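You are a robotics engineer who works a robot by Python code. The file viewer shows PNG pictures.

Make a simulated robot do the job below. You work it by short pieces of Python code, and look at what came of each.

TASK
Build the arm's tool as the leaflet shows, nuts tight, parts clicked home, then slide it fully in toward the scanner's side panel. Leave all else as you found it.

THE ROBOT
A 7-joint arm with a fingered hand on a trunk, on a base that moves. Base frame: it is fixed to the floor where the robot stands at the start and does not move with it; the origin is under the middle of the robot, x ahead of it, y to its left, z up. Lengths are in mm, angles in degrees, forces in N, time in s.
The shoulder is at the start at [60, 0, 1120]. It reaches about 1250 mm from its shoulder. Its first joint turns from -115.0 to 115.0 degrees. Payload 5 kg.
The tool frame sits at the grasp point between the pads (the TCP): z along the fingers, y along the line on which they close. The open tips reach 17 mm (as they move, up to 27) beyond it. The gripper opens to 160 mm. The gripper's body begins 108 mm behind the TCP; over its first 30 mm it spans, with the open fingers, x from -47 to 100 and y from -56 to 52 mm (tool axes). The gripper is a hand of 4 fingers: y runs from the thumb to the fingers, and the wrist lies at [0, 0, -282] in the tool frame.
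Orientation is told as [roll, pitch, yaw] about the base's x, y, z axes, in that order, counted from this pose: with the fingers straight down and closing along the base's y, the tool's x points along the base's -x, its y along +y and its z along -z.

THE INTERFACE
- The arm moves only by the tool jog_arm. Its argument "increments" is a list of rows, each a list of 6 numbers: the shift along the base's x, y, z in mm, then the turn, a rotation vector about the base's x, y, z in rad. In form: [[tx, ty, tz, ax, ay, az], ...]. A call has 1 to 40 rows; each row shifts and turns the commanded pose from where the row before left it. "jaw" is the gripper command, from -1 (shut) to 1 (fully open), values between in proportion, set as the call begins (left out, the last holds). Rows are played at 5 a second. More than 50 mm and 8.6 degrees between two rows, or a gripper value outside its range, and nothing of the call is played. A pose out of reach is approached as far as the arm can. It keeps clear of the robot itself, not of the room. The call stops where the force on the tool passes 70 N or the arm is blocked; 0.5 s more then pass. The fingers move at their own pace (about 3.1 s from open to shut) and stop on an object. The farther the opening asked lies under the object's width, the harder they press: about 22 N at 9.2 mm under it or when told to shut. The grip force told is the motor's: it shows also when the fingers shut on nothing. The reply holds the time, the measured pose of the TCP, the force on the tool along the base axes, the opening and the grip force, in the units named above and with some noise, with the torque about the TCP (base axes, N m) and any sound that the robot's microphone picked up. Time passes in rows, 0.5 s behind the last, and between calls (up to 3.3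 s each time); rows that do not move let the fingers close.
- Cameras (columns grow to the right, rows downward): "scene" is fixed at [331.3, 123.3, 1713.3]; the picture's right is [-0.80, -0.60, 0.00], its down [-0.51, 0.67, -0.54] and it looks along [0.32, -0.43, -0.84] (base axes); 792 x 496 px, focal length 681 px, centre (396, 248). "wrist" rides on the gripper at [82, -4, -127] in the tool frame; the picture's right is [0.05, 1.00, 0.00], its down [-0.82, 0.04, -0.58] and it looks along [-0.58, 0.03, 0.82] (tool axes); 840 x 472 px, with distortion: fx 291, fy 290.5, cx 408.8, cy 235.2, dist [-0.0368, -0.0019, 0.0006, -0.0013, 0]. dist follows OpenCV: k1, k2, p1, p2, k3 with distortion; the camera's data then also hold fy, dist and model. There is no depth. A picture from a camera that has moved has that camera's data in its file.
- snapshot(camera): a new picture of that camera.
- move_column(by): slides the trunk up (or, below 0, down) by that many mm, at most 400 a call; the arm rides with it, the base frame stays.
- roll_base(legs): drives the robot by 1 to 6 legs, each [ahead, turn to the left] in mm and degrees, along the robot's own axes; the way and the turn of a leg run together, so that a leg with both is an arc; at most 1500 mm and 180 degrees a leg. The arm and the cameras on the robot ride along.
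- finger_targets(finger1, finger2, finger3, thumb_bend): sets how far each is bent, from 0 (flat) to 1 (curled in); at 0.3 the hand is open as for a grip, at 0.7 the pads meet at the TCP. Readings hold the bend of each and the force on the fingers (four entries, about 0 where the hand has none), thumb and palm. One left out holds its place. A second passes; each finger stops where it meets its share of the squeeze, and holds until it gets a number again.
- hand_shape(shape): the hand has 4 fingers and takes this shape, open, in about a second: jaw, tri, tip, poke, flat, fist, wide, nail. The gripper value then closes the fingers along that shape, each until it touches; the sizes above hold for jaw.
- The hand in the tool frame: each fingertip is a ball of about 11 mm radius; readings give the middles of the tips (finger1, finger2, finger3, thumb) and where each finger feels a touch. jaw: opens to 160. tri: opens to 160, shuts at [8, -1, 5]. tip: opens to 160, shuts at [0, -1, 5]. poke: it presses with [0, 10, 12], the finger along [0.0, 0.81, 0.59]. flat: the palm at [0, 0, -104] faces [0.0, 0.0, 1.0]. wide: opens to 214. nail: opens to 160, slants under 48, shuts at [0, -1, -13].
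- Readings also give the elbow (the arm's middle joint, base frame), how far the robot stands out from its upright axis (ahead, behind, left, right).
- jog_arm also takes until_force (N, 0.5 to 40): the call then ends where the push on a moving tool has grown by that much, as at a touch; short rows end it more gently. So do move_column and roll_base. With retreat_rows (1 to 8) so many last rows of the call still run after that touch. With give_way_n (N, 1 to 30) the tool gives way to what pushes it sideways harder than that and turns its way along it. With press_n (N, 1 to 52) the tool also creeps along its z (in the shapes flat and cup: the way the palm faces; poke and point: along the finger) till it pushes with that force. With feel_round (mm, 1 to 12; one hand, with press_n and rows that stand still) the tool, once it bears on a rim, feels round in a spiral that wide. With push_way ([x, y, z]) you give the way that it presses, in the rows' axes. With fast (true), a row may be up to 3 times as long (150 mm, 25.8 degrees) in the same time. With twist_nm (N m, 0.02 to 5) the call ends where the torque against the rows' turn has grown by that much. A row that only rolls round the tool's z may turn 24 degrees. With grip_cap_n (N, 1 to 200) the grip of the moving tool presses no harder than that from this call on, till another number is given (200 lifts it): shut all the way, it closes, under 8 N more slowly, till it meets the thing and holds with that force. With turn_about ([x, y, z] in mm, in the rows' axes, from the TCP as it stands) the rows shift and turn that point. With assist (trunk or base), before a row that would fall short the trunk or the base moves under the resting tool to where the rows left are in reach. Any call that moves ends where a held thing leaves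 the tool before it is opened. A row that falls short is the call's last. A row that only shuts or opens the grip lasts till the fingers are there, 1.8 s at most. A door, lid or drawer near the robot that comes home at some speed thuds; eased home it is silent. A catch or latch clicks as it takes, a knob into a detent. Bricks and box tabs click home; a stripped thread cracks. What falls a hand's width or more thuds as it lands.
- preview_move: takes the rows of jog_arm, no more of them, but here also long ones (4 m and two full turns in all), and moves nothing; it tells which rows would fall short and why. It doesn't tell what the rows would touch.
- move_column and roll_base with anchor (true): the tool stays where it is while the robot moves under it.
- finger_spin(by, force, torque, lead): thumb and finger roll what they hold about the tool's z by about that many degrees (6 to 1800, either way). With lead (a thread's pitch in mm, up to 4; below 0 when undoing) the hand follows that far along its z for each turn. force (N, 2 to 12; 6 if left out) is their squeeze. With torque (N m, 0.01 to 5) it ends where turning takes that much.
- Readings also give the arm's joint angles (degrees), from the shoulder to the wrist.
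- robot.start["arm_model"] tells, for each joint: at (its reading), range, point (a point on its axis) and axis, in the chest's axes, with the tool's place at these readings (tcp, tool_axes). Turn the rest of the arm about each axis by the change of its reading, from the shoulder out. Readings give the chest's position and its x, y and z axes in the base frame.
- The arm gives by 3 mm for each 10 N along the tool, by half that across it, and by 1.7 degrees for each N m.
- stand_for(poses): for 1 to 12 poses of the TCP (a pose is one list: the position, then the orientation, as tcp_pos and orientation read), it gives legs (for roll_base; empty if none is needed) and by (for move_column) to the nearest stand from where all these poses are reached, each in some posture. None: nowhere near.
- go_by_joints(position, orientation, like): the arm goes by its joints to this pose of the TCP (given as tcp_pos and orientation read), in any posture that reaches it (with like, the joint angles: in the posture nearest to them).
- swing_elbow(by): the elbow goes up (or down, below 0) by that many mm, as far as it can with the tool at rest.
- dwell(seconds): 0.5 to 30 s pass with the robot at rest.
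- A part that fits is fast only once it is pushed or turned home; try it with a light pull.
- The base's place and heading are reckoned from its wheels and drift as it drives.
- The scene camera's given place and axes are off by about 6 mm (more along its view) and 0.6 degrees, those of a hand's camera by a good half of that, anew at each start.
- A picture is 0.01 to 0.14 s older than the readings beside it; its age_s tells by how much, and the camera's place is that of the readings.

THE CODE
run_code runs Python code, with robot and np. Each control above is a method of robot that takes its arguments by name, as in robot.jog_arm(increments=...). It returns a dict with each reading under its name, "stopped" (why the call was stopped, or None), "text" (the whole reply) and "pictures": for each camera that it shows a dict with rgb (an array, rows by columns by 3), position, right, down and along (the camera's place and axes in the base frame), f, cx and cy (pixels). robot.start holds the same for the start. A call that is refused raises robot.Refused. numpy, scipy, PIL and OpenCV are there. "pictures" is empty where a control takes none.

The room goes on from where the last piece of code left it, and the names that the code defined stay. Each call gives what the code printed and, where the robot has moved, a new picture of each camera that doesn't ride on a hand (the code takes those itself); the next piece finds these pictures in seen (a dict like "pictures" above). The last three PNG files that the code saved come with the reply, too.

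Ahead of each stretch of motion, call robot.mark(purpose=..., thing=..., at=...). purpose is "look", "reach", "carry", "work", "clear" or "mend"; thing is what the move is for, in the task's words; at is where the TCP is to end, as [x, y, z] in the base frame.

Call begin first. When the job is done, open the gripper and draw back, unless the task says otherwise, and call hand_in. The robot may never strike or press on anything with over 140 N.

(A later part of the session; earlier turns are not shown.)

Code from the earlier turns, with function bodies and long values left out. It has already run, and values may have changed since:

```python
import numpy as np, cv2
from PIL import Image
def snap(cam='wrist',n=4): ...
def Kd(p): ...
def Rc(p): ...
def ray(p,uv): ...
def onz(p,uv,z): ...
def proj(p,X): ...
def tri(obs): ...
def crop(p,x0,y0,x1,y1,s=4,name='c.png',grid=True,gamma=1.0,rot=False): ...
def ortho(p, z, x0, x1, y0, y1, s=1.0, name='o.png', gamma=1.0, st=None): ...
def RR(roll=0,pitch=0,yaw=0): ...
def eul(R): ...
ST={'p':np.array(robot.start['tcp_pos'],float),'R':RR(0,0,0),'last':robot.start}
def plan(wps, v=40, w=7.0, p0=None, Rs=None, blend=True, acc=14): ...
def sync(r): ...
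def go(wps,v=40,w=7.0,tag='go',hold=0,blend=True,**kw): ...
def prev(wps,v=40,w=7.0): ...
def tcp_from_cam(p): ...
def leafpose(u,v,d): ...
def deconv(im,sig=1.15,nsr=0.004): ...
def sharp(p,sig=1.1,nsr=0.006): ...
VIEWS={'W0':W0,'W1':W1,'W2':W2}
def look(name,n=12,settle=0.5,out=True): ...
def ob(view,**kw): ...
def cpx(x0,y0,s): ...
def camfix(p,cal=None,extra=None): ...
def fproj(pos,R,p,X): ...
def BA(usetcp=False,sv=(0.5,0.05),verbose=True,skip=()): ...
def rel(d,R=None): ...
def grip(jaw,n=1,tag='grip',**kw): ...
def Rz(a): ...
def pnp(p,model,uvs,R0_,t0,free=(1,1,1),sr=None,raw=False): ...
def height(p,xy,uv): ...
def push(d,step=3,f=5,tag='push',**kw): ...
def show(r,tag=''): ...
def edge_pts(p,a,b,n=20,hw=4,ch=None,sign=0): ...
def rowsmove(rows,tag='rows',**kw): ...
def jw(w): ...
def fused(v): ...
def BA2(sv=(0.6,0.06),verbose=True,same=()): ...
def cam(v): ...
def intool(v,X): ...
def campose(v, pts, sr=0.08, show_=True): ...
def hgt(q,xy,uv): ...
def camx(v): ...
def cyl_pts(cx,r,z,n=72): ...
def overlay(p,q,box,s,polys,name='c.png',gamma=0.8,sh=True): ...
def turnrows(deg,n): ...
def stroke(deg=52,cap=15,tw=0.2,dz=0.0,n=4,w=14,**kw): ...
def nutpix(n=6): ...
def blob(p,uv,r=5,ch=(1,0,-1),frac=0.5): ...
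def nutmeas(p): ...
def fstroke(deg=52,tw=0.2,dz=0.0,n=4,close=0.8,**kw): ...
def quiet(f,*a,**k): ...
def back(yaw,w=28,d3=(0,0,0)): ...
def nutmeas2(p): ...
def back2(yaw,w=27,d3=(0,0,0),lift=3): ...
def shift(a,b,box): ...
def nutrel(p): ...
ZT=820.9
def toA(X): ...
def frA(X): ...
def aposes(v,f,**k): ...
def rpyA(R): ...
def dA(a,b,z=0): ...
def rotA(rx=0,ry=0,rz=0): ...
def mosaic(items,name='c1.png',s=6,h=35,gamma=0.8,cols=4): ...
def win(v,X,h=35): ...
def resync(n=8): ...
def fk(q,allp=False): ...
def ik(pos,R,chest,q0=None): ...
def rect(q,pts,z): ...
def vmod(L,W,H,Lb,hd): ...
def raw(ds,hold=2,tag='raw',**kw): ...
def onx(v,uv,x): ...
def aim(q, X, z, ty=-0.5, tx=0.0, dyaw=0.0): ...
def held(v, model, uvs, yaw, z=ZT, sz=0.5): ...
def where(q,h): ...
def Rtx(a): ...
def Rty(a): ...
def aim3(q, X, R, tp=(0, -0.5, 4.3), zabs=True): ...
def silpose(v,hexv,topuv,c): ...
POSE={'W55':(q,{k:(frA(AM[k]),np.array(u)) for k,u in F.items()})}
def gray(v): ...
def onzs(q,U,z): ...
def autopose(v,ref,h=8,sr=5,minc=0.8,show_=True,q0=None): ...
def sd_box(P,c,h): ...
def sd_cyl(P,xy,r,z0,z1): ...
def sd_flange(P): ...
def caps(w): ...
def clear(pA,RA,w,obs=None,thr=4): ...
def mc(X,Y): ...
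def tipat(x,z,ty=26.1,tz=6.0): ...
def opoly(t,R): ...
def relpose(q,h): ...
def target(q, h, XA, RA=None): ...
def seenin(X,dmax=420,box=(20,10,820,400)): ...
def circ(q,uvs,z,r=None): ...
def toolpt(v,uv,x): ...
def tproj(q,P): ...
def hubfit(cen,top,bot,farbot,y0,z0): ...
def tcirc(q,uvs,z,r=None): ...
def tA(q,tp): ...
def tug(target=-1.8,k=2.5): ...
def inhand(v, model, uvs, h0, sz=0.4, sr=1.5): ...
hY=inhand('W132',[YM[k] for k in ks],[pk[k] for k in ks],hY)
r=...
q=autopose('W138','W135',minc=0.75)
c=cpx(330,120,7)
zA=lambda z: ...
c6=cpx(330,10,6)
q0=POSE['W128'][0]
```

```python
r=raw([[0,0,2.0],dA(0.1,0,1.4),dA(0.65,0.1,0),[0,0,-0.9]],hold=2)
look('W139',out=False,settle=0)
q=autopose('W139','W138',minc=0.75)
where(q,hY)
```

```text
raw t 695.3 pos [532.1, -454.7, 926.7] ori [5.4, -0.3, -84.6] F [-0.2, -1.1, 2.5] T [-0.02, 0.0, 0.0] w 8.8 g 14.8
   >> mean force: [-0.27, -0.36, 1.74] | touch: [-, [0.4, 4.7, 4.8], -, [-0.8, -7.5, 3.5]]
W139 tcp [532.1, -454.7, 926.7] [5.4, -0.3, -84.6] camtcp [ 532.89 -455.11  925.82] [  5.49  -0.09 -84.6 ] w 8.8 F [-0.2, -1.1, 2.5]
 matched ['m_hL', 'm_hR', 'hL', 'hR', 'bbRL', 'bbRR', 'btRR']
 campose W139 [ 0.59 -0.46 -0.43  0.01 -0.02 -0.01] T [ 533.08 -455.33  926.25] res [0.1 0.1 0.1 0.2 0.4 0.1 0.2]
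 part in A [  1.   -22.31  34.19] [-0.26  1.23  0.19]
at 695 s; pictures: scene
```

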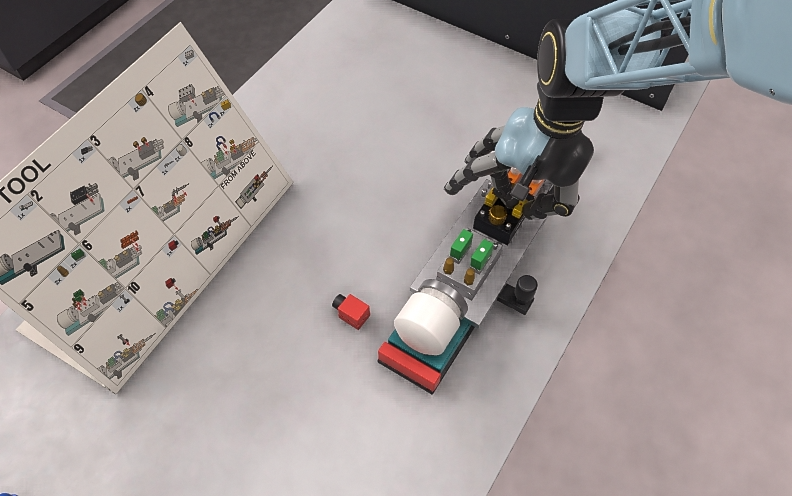

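```python
r=raw([[0,0,1.8],dA(0.8,0,0.9)],hold=2)
look('W140',out=False,settle=0)
q=autopose('W140','W138',minc=0.75)
where(q,hY)
```

```text
raw t 696.4 pos [533.1, -455.6, 928.6] ori [5.4, -0.2, -84.6] F [0.3, 0.2, -0.6] T [-0.01, 0.01, 0.0] w 8.9 g 15.4
   >> mean force: [0.23, 0.05, -0.16] | touch: [-, [0.8, 5.1, 4.6], -, [-0.2, -6.9, 5.2]]
W140 tcp [533.1, -455.6, 928.6] [5.4, -0.2, -84.6] camtcp [ 532.72 -455.86  928.99] [  5.5   -0.2  -84.63] w 8.9 F [0.3, 0.2, -0.6]
 matched ['m_hL', 'm_hR', 'hL', 'hR', 'bbRL', 'bbRR', 'btRR']
 campose W140 [ 0.17 -0.07 -0.25  0.01  0.01 -0.  ] T [ 533.08 -455.76  928.51] res [0.2 0.2 0.1 0.1 0.2 0.1 0.2]
 part in A [  1.43 -22.35  36.44] [-0.27  1.21  0.18]
at 696 s; pictures: scene
```

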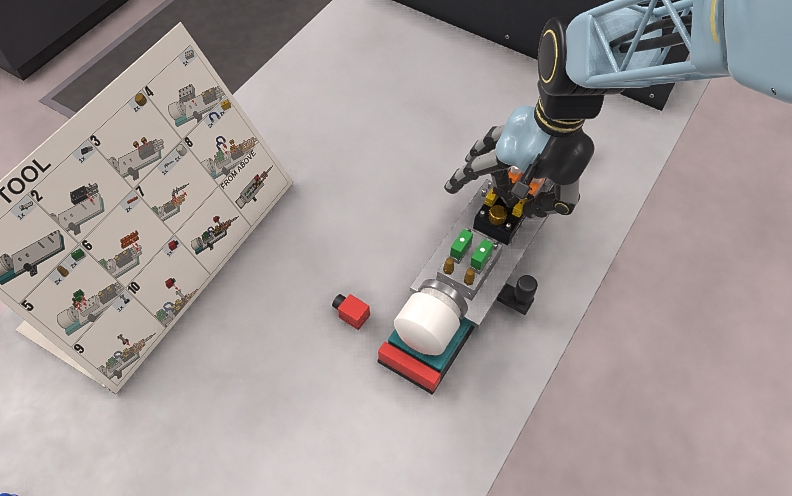

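```python
r=raw([[0,0,-1.0],[0,0,-1.1],[0,0,-1.1],[0,0,-1.0]],hold=2)
if r['mean force'][2]<1.8:
    r=raw([[0,0,-1.5]]*4+[[0,0,-1.2]],hold=2,grip_cap_n=200)
    if 'snap' not in r['text'] and r['mean force'][2]<12:
        r=raw([[0,0,-1.2],[0,0,-1.2]],hold=2)
look('W141',out=False,settle=0)
q=autopose('W141','W138',minc=0.75)
where(q,hY)
crop(sharp(VIEWS['W141']),330,120,530,290,7,'c1.png',gamma=0.7)
```

```text
raw t 697.7 pos [532.7, -454.7, 925.1] ori [5.4, -0.3, -84.6] F [1.0, -0.8, -0.2] T [0.03, -0.01, 0.03] w 8.9 g 15.2
   >> mean force: [0.45, -0.32, -0.33] | touch: [-, [-0.7, 5.7, 4.6], -, [0.1, -5.6, 3.7]]
raw t 699.1 pos [532.0, -456.1, 921.0] ori [5.5, -0.3, -84.6] F [-1.2, 0.2, 8.6] T [0.01, -0.02, 0.01] w 9.2 g 21.8
   >> mean force: [-0.98, 0.22, 8.41] | touch: [-, [-0.7, 6.1, 4.9], -, [0.0, -5.4, 4.4]] | heard: snap
W141 tcp [532.0, -456.1, 921.0] [5.5, -0.3, -84.6] camtcp [ 533.12 -456.25  919.76] [  5.57  -0.24 -84.67] w 9.2 F [-1.2, 0.2, 8.6]
 matched ['m_hL', 'm_hR', 'hL', 'hR', 'bbRL', 'bbRR', 'btRR']
 campose W141 [ 0.45  0.01 -0.56  0.02 -0.01  0.01] T [ 532.99 -456.11  920.35] res [0.1 0.1 0.2 0.2 0.3 0.  0.4]
 part in A [  1.79 -22.44  28.29] [-0.18  1.15  0.17]
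at 699 s; pictures: scene, c1.png
```

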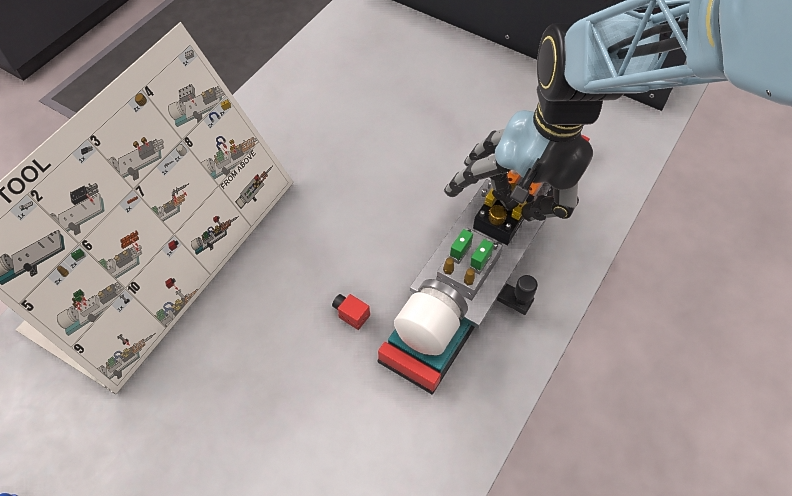

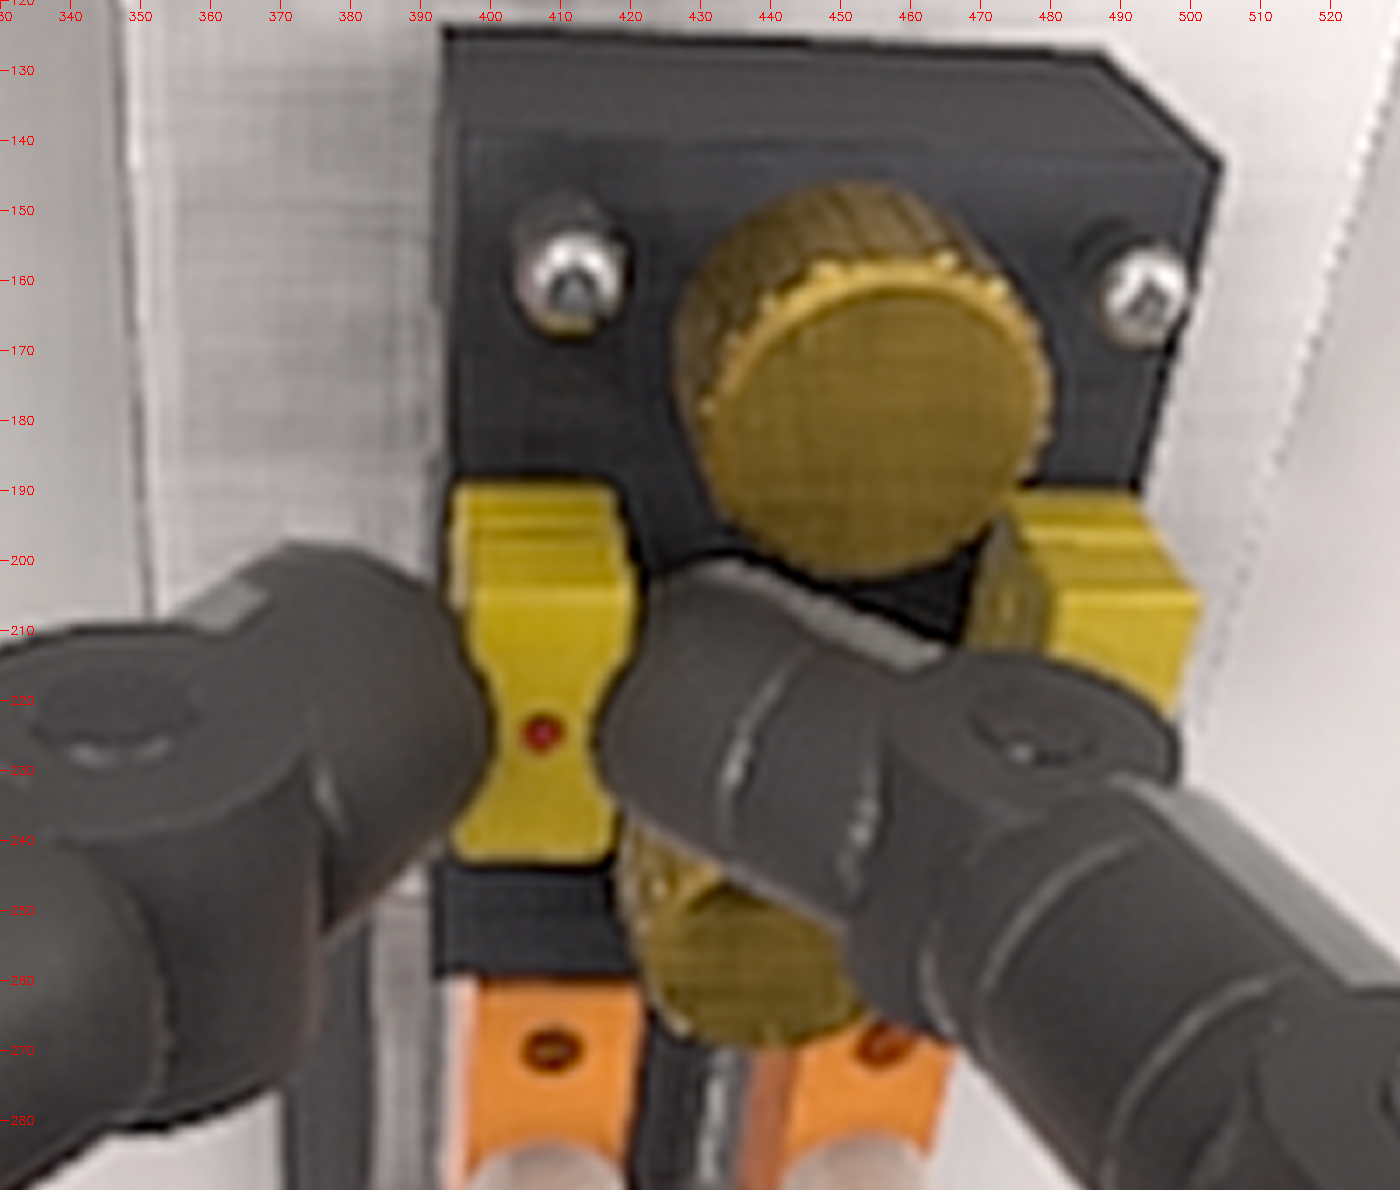

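```python
r=raw([[0,0,2.6],[0,0,2.4]],hold=2,tag='tug')
if r['mean force'][2]>-1.0 and 'pop' not in r['text']: r=raw([[0,0,min((r['mean force'][2]+1.8)/2.6,1.0)]],hold=2,tag='tug')
H1=np.array([410,22,845.]);H2=np.array([825,263,845.])
print(seenin(H1,480,(10,10,830,440)));print(seenin(H2,480,(10,10,830,440)))
```

```text
tug t 700.0 pos [533.1, -456.3, 920.4] ori [5.4, -0.2, -84.6] F [0.2, 0.2, -1.6] T [-0.01, -0.06, -0.04] w 9.2 g 22.3
   >> mean force: [-0.49, 0.33, -2.05] | touch: [-, [-0.3, 5.6, 4.1], -, [-0.2, -6.2, 4.1]]
[('W3', 174, 242, 445), ('W4', 427, 386, 417), ('W5', 424, 433, 394), ('W11', 379, 348, 296), ('W12', 375, 388, 276), ('W28', 496, 375, 408), ('W29', 505, 428, 391), ('W45', 265, 290, 284), ('W46', 243, 331, 260), ('W52', 397, 274, 230), ('W53', 391, 317, 200), ('W54', 391, 317, 200), ('W63', 416, 392, 397), ('W64', 418, 431, 378), ('W65', 418, 431, 378), ('W72', 299, 329, 298), ('W73', 292, 367, 279), ('W74', 294, 364, 280), ('W75', 327, 365, 275), ('W76', 306, 371, 275), ('W77', 297, 383, 273), ('W78', 294, 384, 273), ('W79', 293, 384, 272)]
[('W3', 600, 121, 328), ('W102', 12, 299, 349)]
at 700 s; pictures: scene
```

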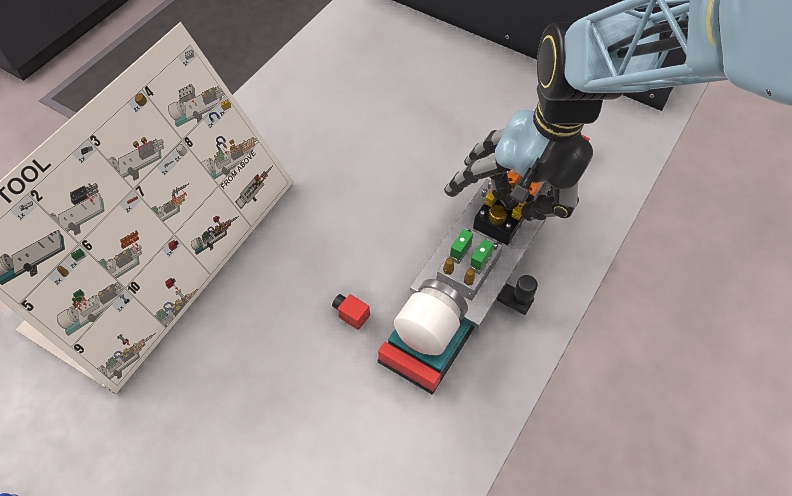

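```python
fm=mosaic([('W52',H1),('W53',H1),('W11',H1),('W12',H1),('W63',H1),('W3',H2)],'c.png',s=5,h=55,gamma=0.8,cols=3)
```

```text
0 W52 (np.int64(343), np.int64(219), np.int64(453), np.int64(329))
1 W53 (np.int64(336), np.int64(262), np.int64(446), np.int64(372))
2 W11 (np.int64(324), np.int64(294), np.int64(434), np.int64(404))
3 W12 (np.int64(321), np.int64(334), np.int64(431), np.int64(444))
4 W63 (np.int64(361), np.int64(338), np.int64(471), np.int64(448))
5 W3 (np.int64(546), np.int64(66), np.int64(656), np.int64(176))
at 700 s; pictures: c.png
```

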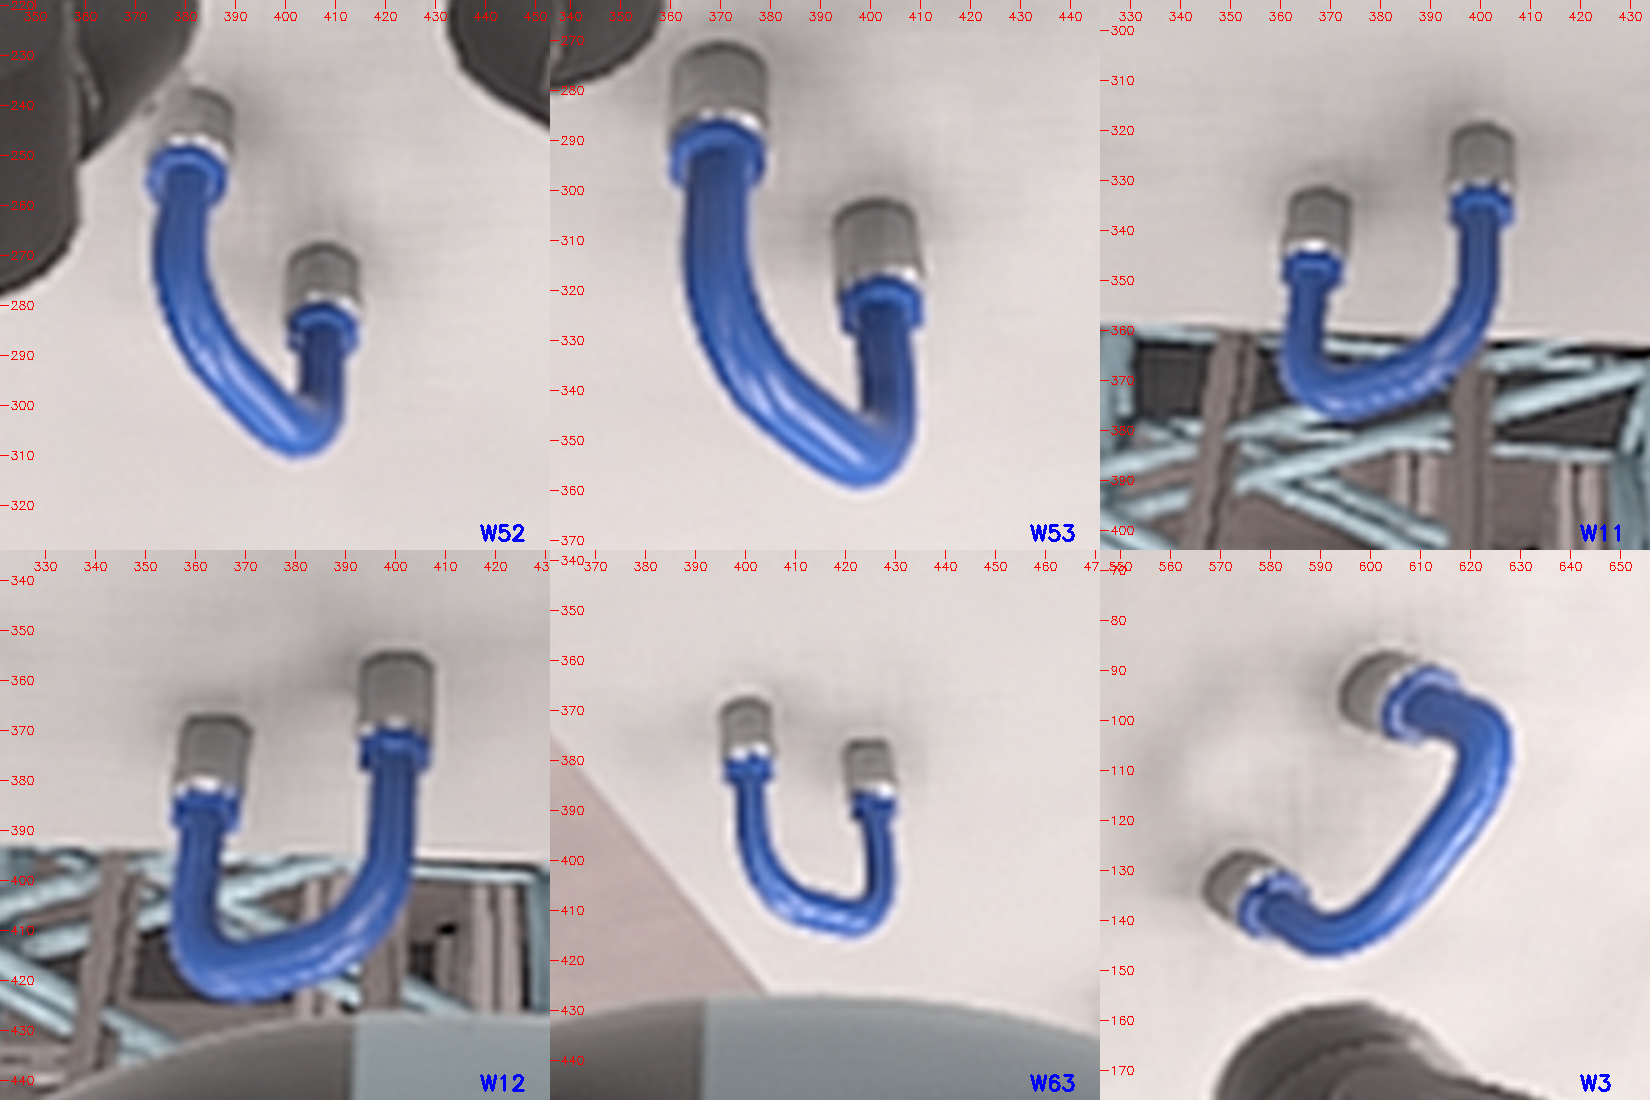

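```python
def footc(v,edge,l,r_):
    # near bottom edge point and the two silhouette sides give centre and radius
    q=cam(v);E=onz(q,edge,ZT);d=E-q['position'];dist=np.linalg.norm(d)
    rl,rr=ray(q,l)[1],ray(q,r_)[1];rad=np.arccos(rl@rr)/2*dist
    u=d[:2]/np.linalg.norm(d[:2]);return E[:2]+u*rad,rad
def onplane(v,uv,A,B):
    q=cam(v);o,d=ray(q,uv);e=np.r_[B-A,0];e/=np.linalg.norm(e);n=np.array([-e[1],e[0],0])
    X=o+d*((np.r_[A,0]-o)@n)/(d@n);return (X-np.r_[(A+B)/2,ZT])@np.c_[e,[0,0,1]]
FT={}
for v,e1,l1,r1,e2,l2,r2 in [('W53',(722,42),(671,85),(768,85),(875,198),(833,235),(917,235)),('W12',(212,713),(178,745),(251,745),(397,650),(360,682),(434,682)),('W11',(1320,186),(1288,212),(1352,212),(1482,122),(1449,150),(1515,150)),('W3',(1352,668),(1385,650),(1360,728),(1213,866),(1243,850),(1222,921))]:
    A,ra=footc(v,fm(*e1),fm(*l1),fm(*r1));B,rb=footc(v,fm(*e2),fm(*l2),fm(*r2));FT[v]=(A,B);print(v,A,ra,B,rb,np.linalg.norm(A-B),np.degrees(np.arctan2(*(B-A)[::-1])))
A,B=FT['W12']
for u in [(206,812),(200,860),(197,920),(205,960),(240,976),(290,966),(340,938),(378,895),(392,840),(395,760)]: print(onplane('W12',fm(*u),A,B))
A,B=FT['W11']
for u in [(1310,270),(1305,330),(1305,375),(1340,398),(1390,385),(1440,352),(1472,305),(1480,210)]: print('11',onplane('W11',fm(*u),A,B))
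q=cam('W12');print('tube d',np.arccos(ray(q,fm(180,860))[1]@ray(q,fm(221,860))[1])*np.linalg.norm(np.r_[FT['W12'][0],ZT+30]-q['position']))
```

```text
W53 [394.92  34.4 ] 6.5598571452440035 [420.5    3.87] 6.333269285532821 39.827522223579244 -50.03774745351835
W12 [393.7   35.02] 6.632826499137156 [419.56   2.89] 6.452643085815715 41.24342669021311 -51.174980397326685
W11 [395.35  35.15] 6.4910123625105784 [420.59   3.84] 6.459942808256917 40.216167735741806 -51.12445411813187
W3 [827.33 285.19] 6.759145661107941 [820.53 243.98] 6.859332330772202 41.76913833212099 -99.37008773544444
[-18.87  15.65]
[-18.79  24.14]
[-17.72  34.38]
[-14.93  41.27]
[-7.34 45.2 ]
[ 2.42 45.62]
[11.69 43.33]
[18.52 38.29]
[20.83 30.16]
[20.93 16.68]
11 [-19.7   15.39]
11 [-18.9   28.65]
11 [-17.44  38.24]
11 [-8.55 45.19]
11 [ 2.44 45.8 ]
11 [12.87 42.56]
11 [19.31 35.37]
11 [20.34 15.73]
tube d 7.041211498087381
at 700 s; pictures: none, as the robot has not moved
```

```python
p0=ST['p'].copy()
robot.mark(purpose='clear',thing='second yellow sensor',at=[float(x) for x in p0+[0,0,35]])
r=grip(jw(19),n=1)
r=go([(p0+[0,0,32],None)],v=14)
H1=np.array([407.7,19.2,ZT])
robot.mark(purpose='reach',thing='blue hose',at=[407.7,19.2,872.0])
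R13=RR(5,0,-50.3)
r=go([(p0+[-8,25,75],RR(5,0,-82)),(np.array([450,-150,990]),RR(5,0,-62)),(H1+[6,-12,125],R13),(H1+[3,1,92],R13)],v=38,w=7,jaw=jw(26),hold=1)
look('W142')
q=cam('W142');print(q['T'],eul(q['TR']))
crop(sharp(VIEWS['W142']),360,110,460,240,10,'c.png',gamma=0.9)
```

```text
grip t 701.5 pos [531.4, -457.0, 922.3] ori [5.4, -0.2, -84.6] F [-0.3, -0.8, 0.0] T [0.05, -0.01, 0.01] w 19.0 g 0.0
   >> mean force: [-0.02, 0.41, -0.66]
   tips [[29.8, 118.5, -9.3], [-0.1, 20.0, 6.3], [-30.0, 115.9, -6.9], [-0.2, -21.2, 3.8]] ff [0.0, 0.0, 0.0, 0.0, 0.0, 0.1]
go t 702.7 pos [532.6, -456.8, 955.3] ori [5.4, -0.3, -84.6] F [0.3, -0.2, 0.5] T [0.02, 0.02, -0.02] w 18.6 g 0.1
   err [-2.11 -1.08 -0.52] q [44.0, 31.5, 0.5, 102.3, 5.4, 42.6, -53.1]
go t 706.5 pos [408.6, 19.3, 914.3] ori [5.2, -0.1, -50.3] F [0.5, 0.1, -0.4] T [0.02, 0.01, 0.02] w 25.9 g 0.0
   err [-2.1 -0.9  1.4] q [14.8, 11.7, 16.8, 145.7, -1.1, 19.0, -37.2]
W142 tcp [408.8, 19.3, 914.2] [5.0, -0.2, -50.3] camtcp [408.69  20.02 913.75] [  5.23  -0.09 -50.4 ] w 25.9 F [-1.3, -0.1, -0.7]
[408.75  19.62 914.25] [  5.14  -0.13 -50.36]
at 707 s; pictures: scene, w.png, c.png
```

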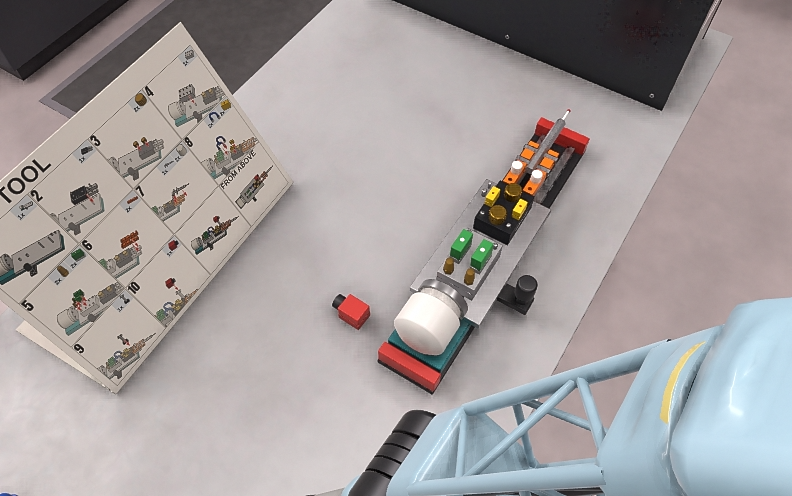

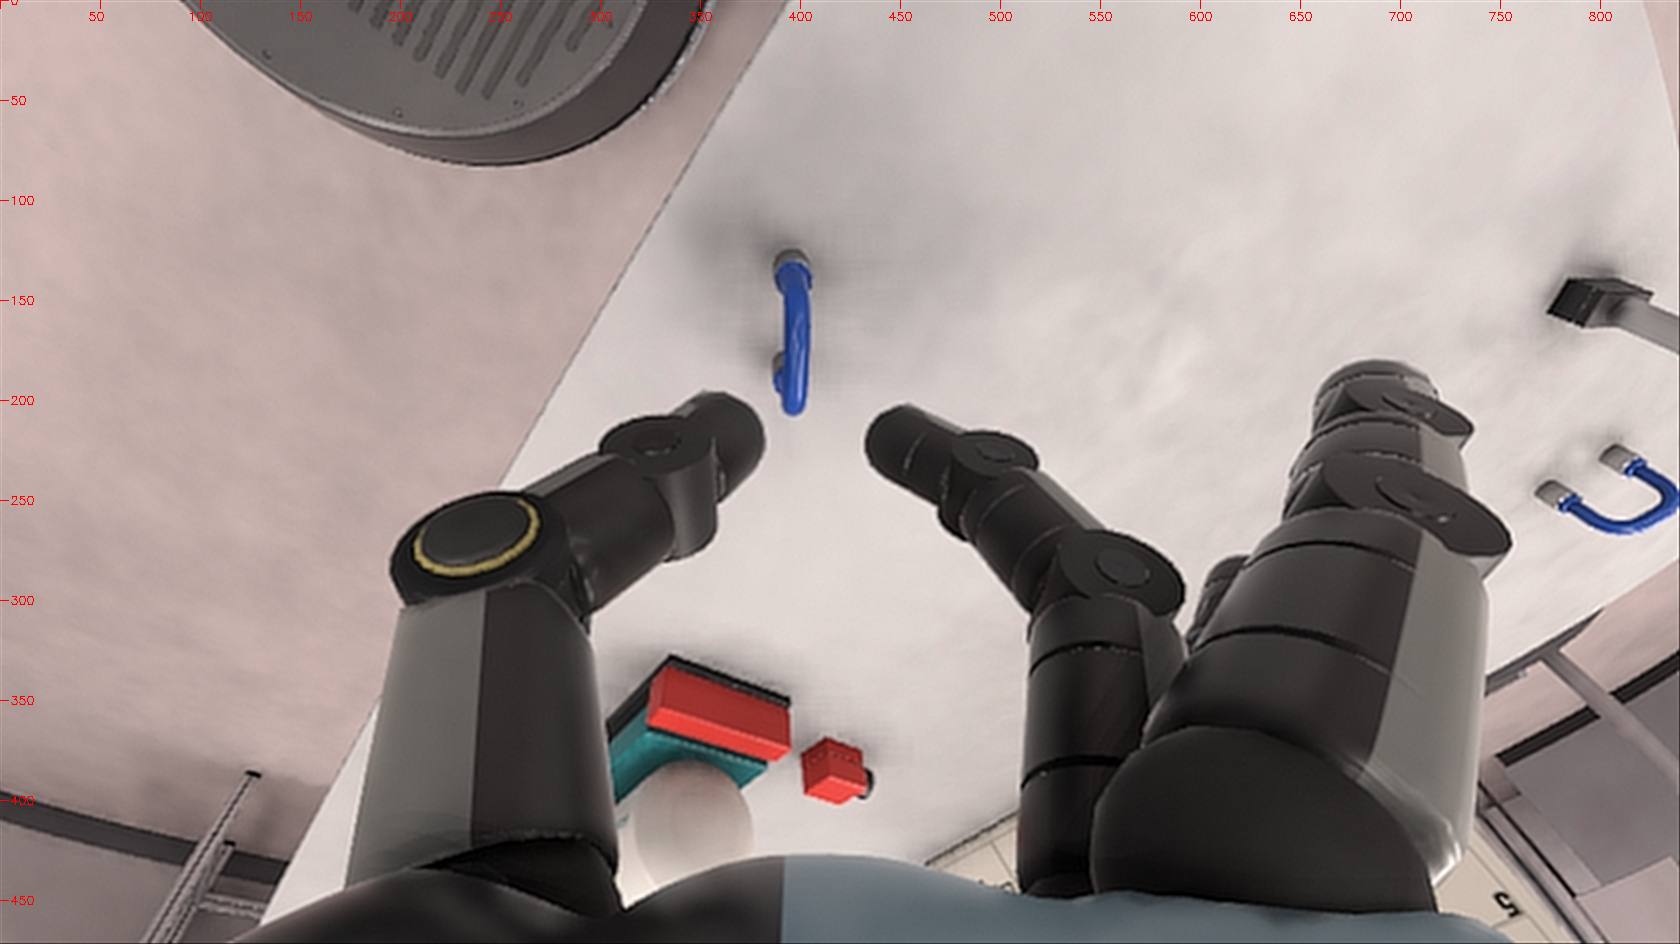

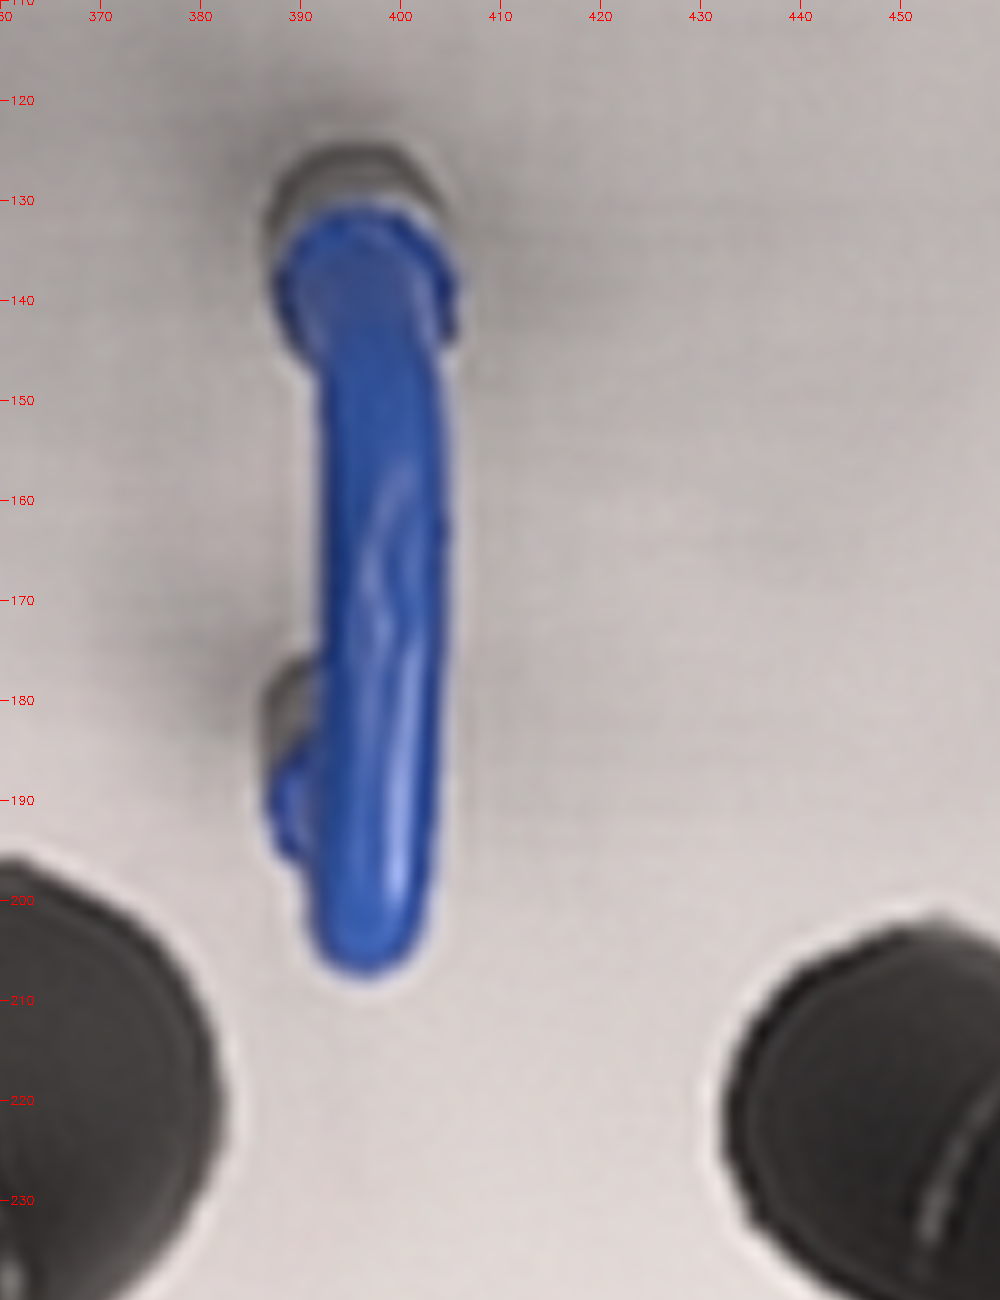

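```python
import inspect, time
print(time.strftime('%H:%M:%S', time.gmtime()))
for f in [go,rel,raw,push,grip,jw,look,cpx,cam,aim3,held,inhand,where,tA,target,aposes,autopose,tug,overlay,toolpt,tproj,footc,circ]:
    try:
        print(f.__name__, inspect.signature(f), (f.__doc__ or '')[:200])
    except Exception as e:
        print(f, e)
print(ST)
q=cam('W142'); print({k:(np.round(v,2) if k!='rgb' and not isinstance(v,str) else None) for k,v in q.items() if k!='rgb'})
cpx(360,110,10)
```

```text
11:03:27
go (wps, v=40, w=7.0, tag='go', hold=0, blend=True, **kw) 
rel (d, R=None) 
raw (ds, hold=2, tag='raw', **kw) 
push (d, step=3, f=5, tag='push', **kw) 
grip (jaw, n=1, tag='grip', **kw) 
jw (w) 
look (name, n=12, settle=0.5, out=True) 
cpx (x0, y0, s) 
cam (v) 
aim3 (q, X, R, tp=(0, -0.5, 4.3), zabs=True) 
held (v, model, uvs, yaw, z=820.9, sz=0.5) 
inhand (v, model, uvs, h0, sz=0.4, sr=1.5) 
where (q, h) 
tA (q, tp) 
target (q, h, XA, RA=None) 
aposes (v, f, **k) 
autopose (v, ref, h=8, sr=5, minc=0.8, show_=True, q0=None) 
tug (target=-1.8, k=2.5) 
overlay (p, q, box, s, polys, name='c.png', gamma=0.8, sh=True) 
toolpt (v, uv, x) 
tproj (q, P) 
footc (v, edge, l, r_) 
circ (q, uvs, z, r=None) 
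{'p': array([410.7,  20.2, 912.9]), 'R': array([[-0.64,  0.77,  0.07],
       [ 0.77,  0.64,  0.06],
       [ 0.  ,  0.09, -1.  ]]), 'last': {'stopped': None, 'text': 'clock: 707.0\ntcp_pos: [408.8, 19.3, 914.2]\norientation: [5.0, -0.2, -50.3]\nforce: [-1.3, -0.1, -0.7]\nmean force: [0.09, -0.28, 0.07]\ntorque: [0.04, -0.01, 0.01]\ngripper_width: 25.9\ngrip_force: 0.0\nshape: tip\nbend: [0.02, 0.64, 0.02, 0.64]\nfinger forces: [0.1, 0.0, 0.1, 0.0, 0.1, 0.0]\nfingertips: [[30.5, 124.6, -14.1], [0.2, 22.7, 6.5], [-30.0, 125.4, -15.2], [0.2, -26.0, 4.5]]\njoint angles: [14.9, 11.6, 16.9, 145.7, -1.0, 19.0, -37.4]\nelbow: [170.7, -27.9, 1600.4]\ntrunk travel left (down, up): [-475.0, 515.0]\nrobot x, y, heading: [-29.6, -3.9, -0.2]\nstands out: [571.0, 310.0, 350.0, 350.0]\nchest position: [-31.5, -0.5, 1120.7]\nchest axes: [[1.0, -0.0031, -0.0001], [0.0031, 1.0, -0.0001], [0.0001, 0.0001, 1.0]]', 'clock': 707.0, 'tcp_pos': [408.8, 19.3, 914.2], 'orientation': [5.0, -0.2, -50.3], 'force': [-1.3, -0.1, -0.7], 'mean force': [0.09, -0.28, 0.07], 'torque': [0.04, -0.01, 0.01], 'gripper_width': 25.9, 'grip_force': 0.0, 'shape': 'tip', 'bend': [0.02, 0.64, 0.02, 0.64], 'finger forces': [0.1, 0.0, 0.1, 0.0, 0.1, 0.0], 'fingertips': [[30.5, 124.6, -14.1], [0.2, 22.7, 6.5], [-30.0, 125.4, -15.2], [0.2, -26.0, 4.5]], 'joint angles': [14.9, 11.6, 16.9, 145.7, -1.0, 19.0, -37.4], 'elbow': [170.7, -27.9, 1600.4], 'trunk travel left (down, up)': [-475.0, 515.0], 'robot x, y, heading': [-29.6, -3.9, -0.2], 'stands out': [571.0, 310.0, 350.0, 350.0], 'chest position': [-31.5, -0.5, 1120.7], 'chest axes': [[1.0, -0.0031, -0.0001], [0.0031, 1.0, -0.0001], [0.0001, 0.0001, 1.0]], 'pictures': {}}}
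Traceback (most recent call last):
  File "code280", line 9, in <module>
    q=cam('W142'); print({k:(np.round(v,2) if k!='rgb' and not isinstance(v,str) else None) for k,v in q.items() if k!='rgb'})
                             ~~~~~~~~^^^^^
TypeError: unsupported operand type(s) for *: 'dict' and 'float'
at 707 s; pictures: none, as the robot has not moved
```

```python
q=cam('W142'); print(q.keys())
```

```text
dict_keys(['position', 'right', 'down', 'along', 'f', 'cx', 'cy', 'fy', 'dist', 'model', 'age_s', 'rgb', 'r', 'tcp', 'ori', 'read', 'T', 'TR'])
at 707 s; pictures: none, as the robot has not moved
```

```python
q=cam('W142'); print(q['T'],eul(q['TR']),q['position'])
crop(sharp(VIEWS['W142']),0,0,840,472,2,'w.png')
def hosepolys(t,R,span=39.6):
    out=[];th=np.linspace(0,2*np.pi,40)
    for s in (-1,1):
        for z,r in((0,6.5),(14,6.5)):
            out.append((np.c_[s*span/2+r*np.cos(th),r*np.sin(th),0*th+z]@R.T+t,(255,0,0)))
    out.append((np.array([[0,0,45.8]])@R.T+t,(255,255,0)))
    return out
overlay(VIEWS['W142'],q,(360,110,450,220),10,hosepolys(np.array([407.65,19.15,ZT]),Rz(-50.5)))
```

```text
[408.75  19.62 914.25] [  5.14  -0.13 -50.36] [ 343.02   76.15 1040.45]
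at 707 s; pictures: w.png, c.png
```

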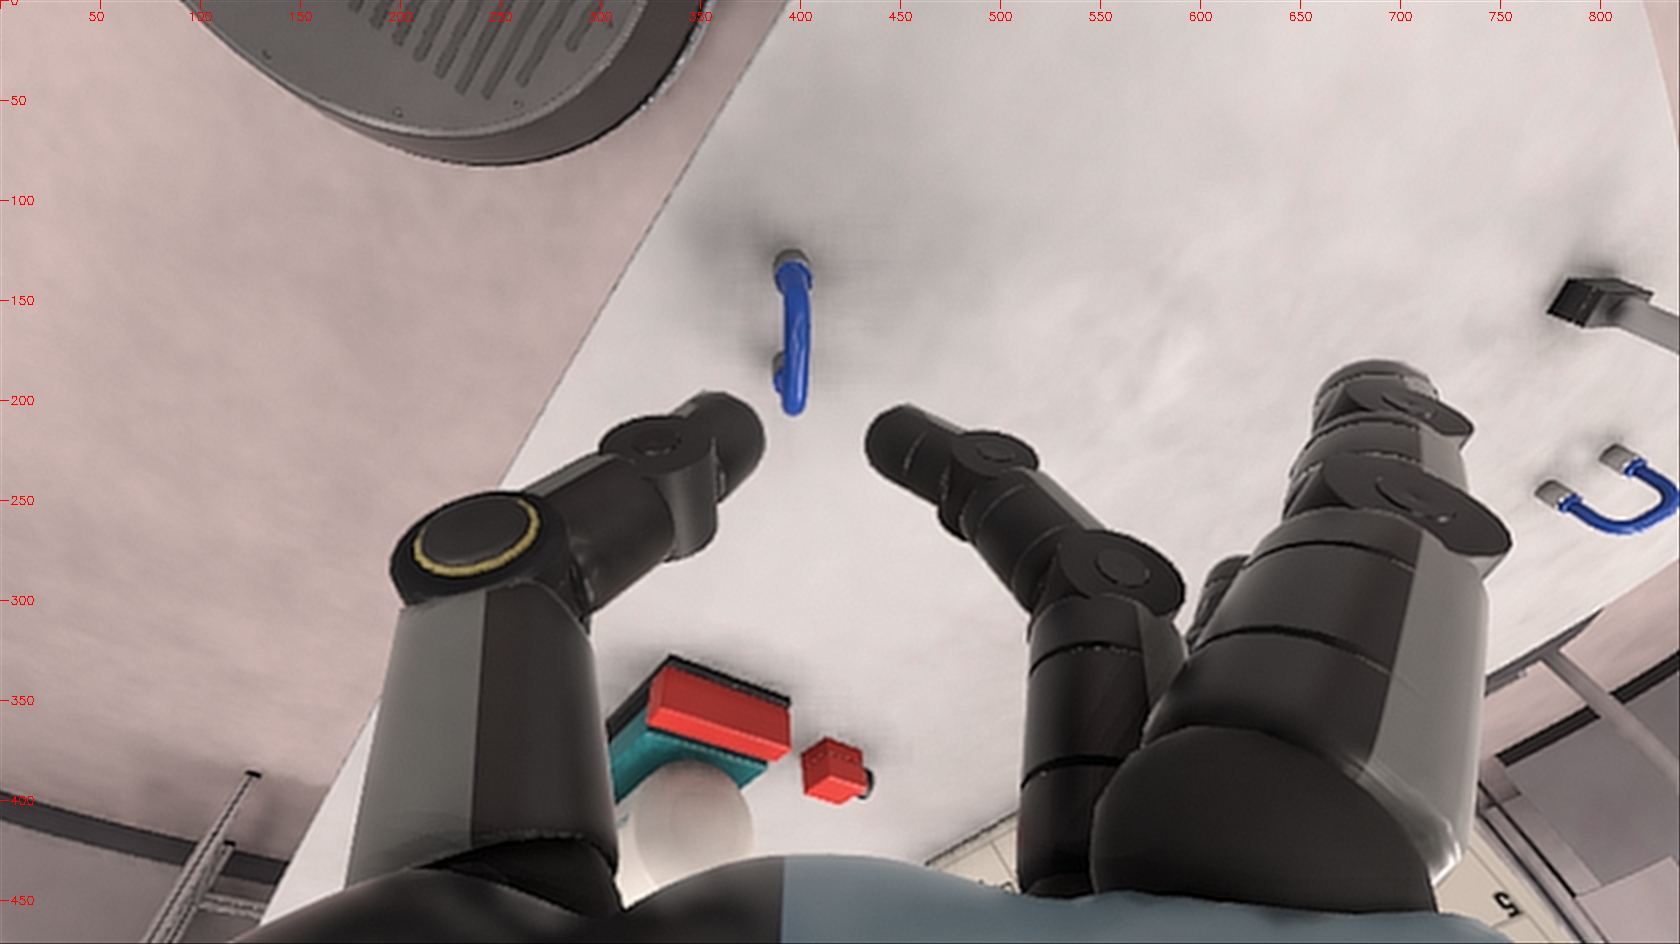

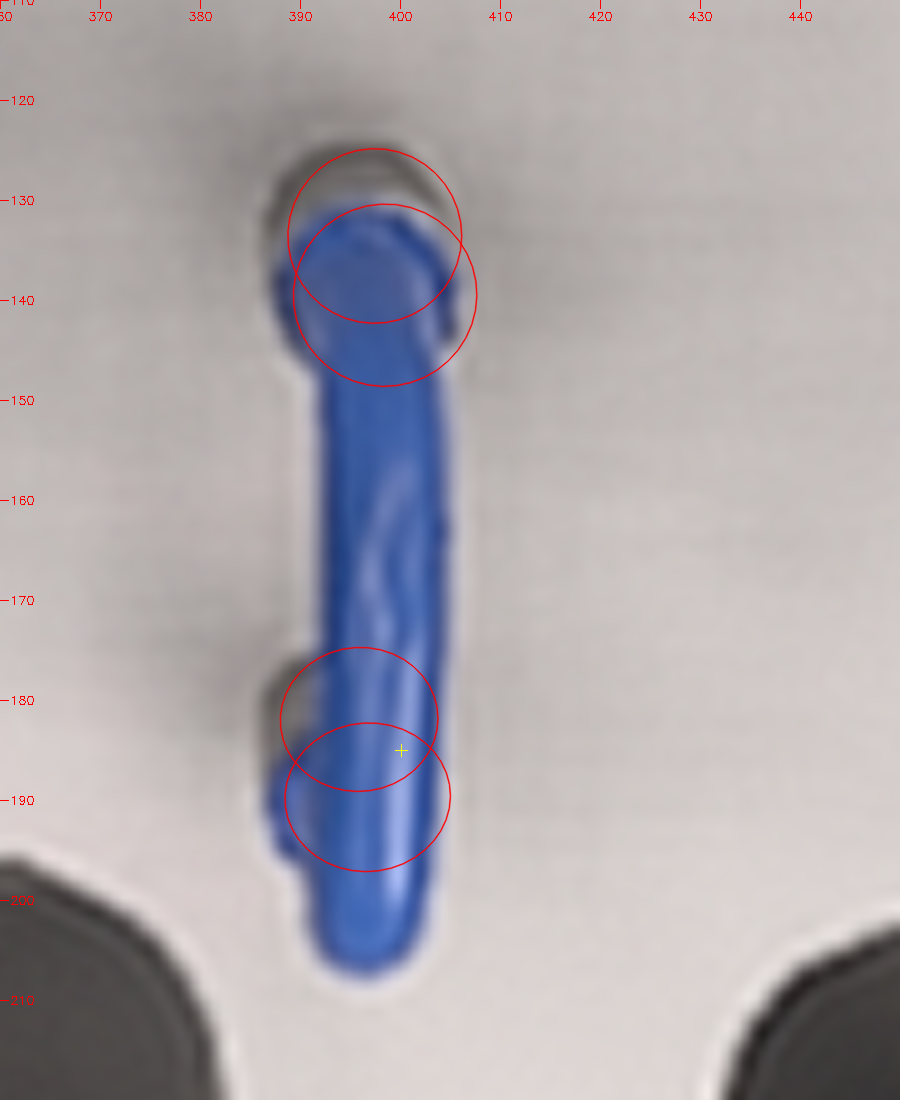

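```python
from scipy.optimize import least_squares
def blueness(v):
    a=VIEWS[v]['rgb'].astype(float)
    return (a[...,2]-a[...,0])/(a.sum(2)/3+25)
def hoseline(span=39.6,top=45.8,z0=22.,e=2.4,n=60):
    t=np.linspace(0,np.pi,n);c,s=np.cos(t),np.sin(t)
    P=np.c_[-span/2*np.sign(c)*np.abs(c)**(2/e),0*t,z0+(top-z0)*np.abs(s)**(2/e)]
    L=np.linspace(15,z0,8)[:-1]
    return np.r_[np.c_[0*L-span/2,0*L,L],P,np.c_[0*L+span/2,0*L,L[::-1]]]
def rays_box(q,box):
    x0,y0,x1,y1=box
    U=np.array([(x,y) for y in range(y0,y1) for x in range(x0,x1)],float)
    K=np.array([[q['f'],0,q['cx']],[0,q['fy'],q['cy']],[0,0,1]])
    D=np.array([ray(q,u)[1] for u in U]);return U,D
b=blueness('W142');print(np.round(b[160,388:410],2));print(np.round(b[120:150,396],2))
```

```text
[-0.06 -0.05 -0.02  0.06  0.24  0.55  0.82  0.91  0.9   0.81  0.71  0.67  0.68  0.74  0.78  0.73  0.5   0.24  0.07 -0.01 -0.04 -0.05]
[-0.06 -0.06 -0.06 -0.05 -0.05 -0.05 -0.05 -0.04 -0.    0.08  0.23  0.42  0.6   0.71  0.76  0.76  0.74  0.73  0.72  0.73  0.74  0.76  0.78  0.83  0.85  0.87
  0.89  0.9   0.91  0.92]
at 707 s; pictures: none, as the robot has not moved
```

```python
def rays_box(q,box):
    x0,y0,x1,y1=box
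    U=np.stack(np.meshgrid(np.arange(x0,x1),np.arange(y0,y1)),-1).reshape(-1,2).astype(float)
    K,d=Kd(q);n=cv2.undistortPoints(U[:,None],K,d)[:,0]
    D=np.c_[n,np.ones(len(n))]@Rc(q).T;return U,D/np.linalg.norm(D,axis=1)[:,None]
def hosesph(span=39.6,top=45.8,z0=22.,e=2.4,rt=3.5,rc=6.0,zc=15.):
    C=hoseline(span,top,z0,e);r=np.full(len(C),rt);th=np.linspace(0,2*np.pi,24,endpoint=False)
    for s in(-1,1):
        for k in (1.0,):
            C=np.r_[C,np.c_[s*span/2+(rc-1)*np.cos(th),(rc-1)*np.sin(th),0*th+zc]];r=np.r_[r,np.full(24,1.0)]
        C=np.r_[C,np.c_[s*span/2+(rc-2.5)*np.cos(th),(rc-2.5)*np.sin(th),0*th+zc]];r=np.r_[r,np.full(24,1.5)]
    return C,r
def sdf(q,D,Cw,r):
    V=Cw-q['position'];L=np.linalg.norm(V,axis=1);V=V/L[:,None]
    return (np.sqrt(np.maximum(2-2*D@V.T,0))-r/L).min(1)*q['f']
def bmask(v): return np.clip((blueness(v)+0.05)/0.8,0,1)
def fithose(v,box,t0,yaw0,shape=None,free=False):
    q=cam(v);U,D=rays_box(q,box);B=bmask(v)[U[:,1].astype(int),U[:,0].astype(int)]
    def f(x):
        C,r=hosesph(*( (39.6,45.8,22.,2.4,x[3],x[4],x[5]) if free else shape))
        s=sdf(q,D,C@Rz(x[2]).T+np.r_[x[:2],ZT],r);return 1/(1+np.exp(np.clip(s/0.6,-30,30)))-B
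    x0=np.r_[t0[:2],yaw0]
    if free:x0=np.r_[x0,3.5,6,15]
    s=least_squares(f,x0,diff_step=None,x_scale=1.0,method='trf',loss='soft_l1',f_scale=0.2)
    print(v,s.x,'rms',np.sqrt(np.mean(s.fun**2)))
    h,w=box[3]-box[1],box[2]-box[0]
    im=np.c_[B.reshape(h,w),(s.fun+B).reshape(h,w),0.5+s.fun.reshape(h,w)]
    Image.fromarray(np.uint8(np.clip(im,0,1)*255)).resize((w*3*8,h*8),Image.NEAREST).save('fit.png');return s.x
x=fithose('W142',(380,122,414,214),[406.5,18.2],-50.5,free=True)
```

```text
W142 [406.78  18.   -50.89   4.02   6.22  12.42] rms 0.05709621687010776
at 707 s; pictures: fit.png
```

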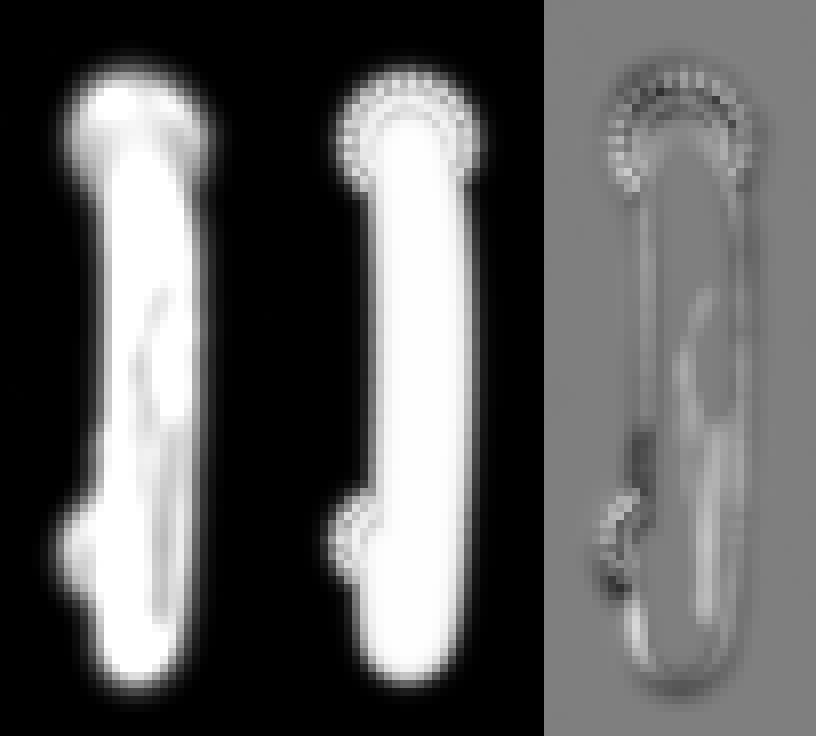

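```python
H1=np.array([406.78,18.0,ZT+45.8])
R13=RR(5,0,-50.8)
p=aim3(q,H1,RR(5.1,-0.1,-50.85),(0,-1.5,5.5));print(p)
robot.mark(purpose='reach',thing='blue hose',at=list(map(float,p)))
r=go([(p,R13)],v=35,jaw=jw(18),hold=1)
look('W143')
q=cam('W143');print(q['T'],eul(q['TR']))
crop(sharp(VIEWS['W143']),340,130,480,270,7,'c.png')
```

```text
[409.5   19.22 870.96]
go t 708.3 pos [407.4, 19.5, 870.7] ori [5.0, -0.1, -50.8] F [0.6, 0.0, -0.4] T [0.0, 0.0, 0.03] w 18.6 g 0.1
   err [-2.1   0.28 -0.26] q [11.2, 18.0, 13.1, 146.7, -4.8, 11.7, -33.6]
W143 tcp [407.5, 19.6, 870.8] [5.0, -0.1, -50.8] camtcp [409.18  18.96 868.79] [  5.12  -0.14 -50.94] w 18.7 F [0.3, 0.4, 0.3]
[408.25  19.31 870.62] [  5.07  -0.13 -50.88]
at 709 s; pictures: scene, w.png, c.png
```

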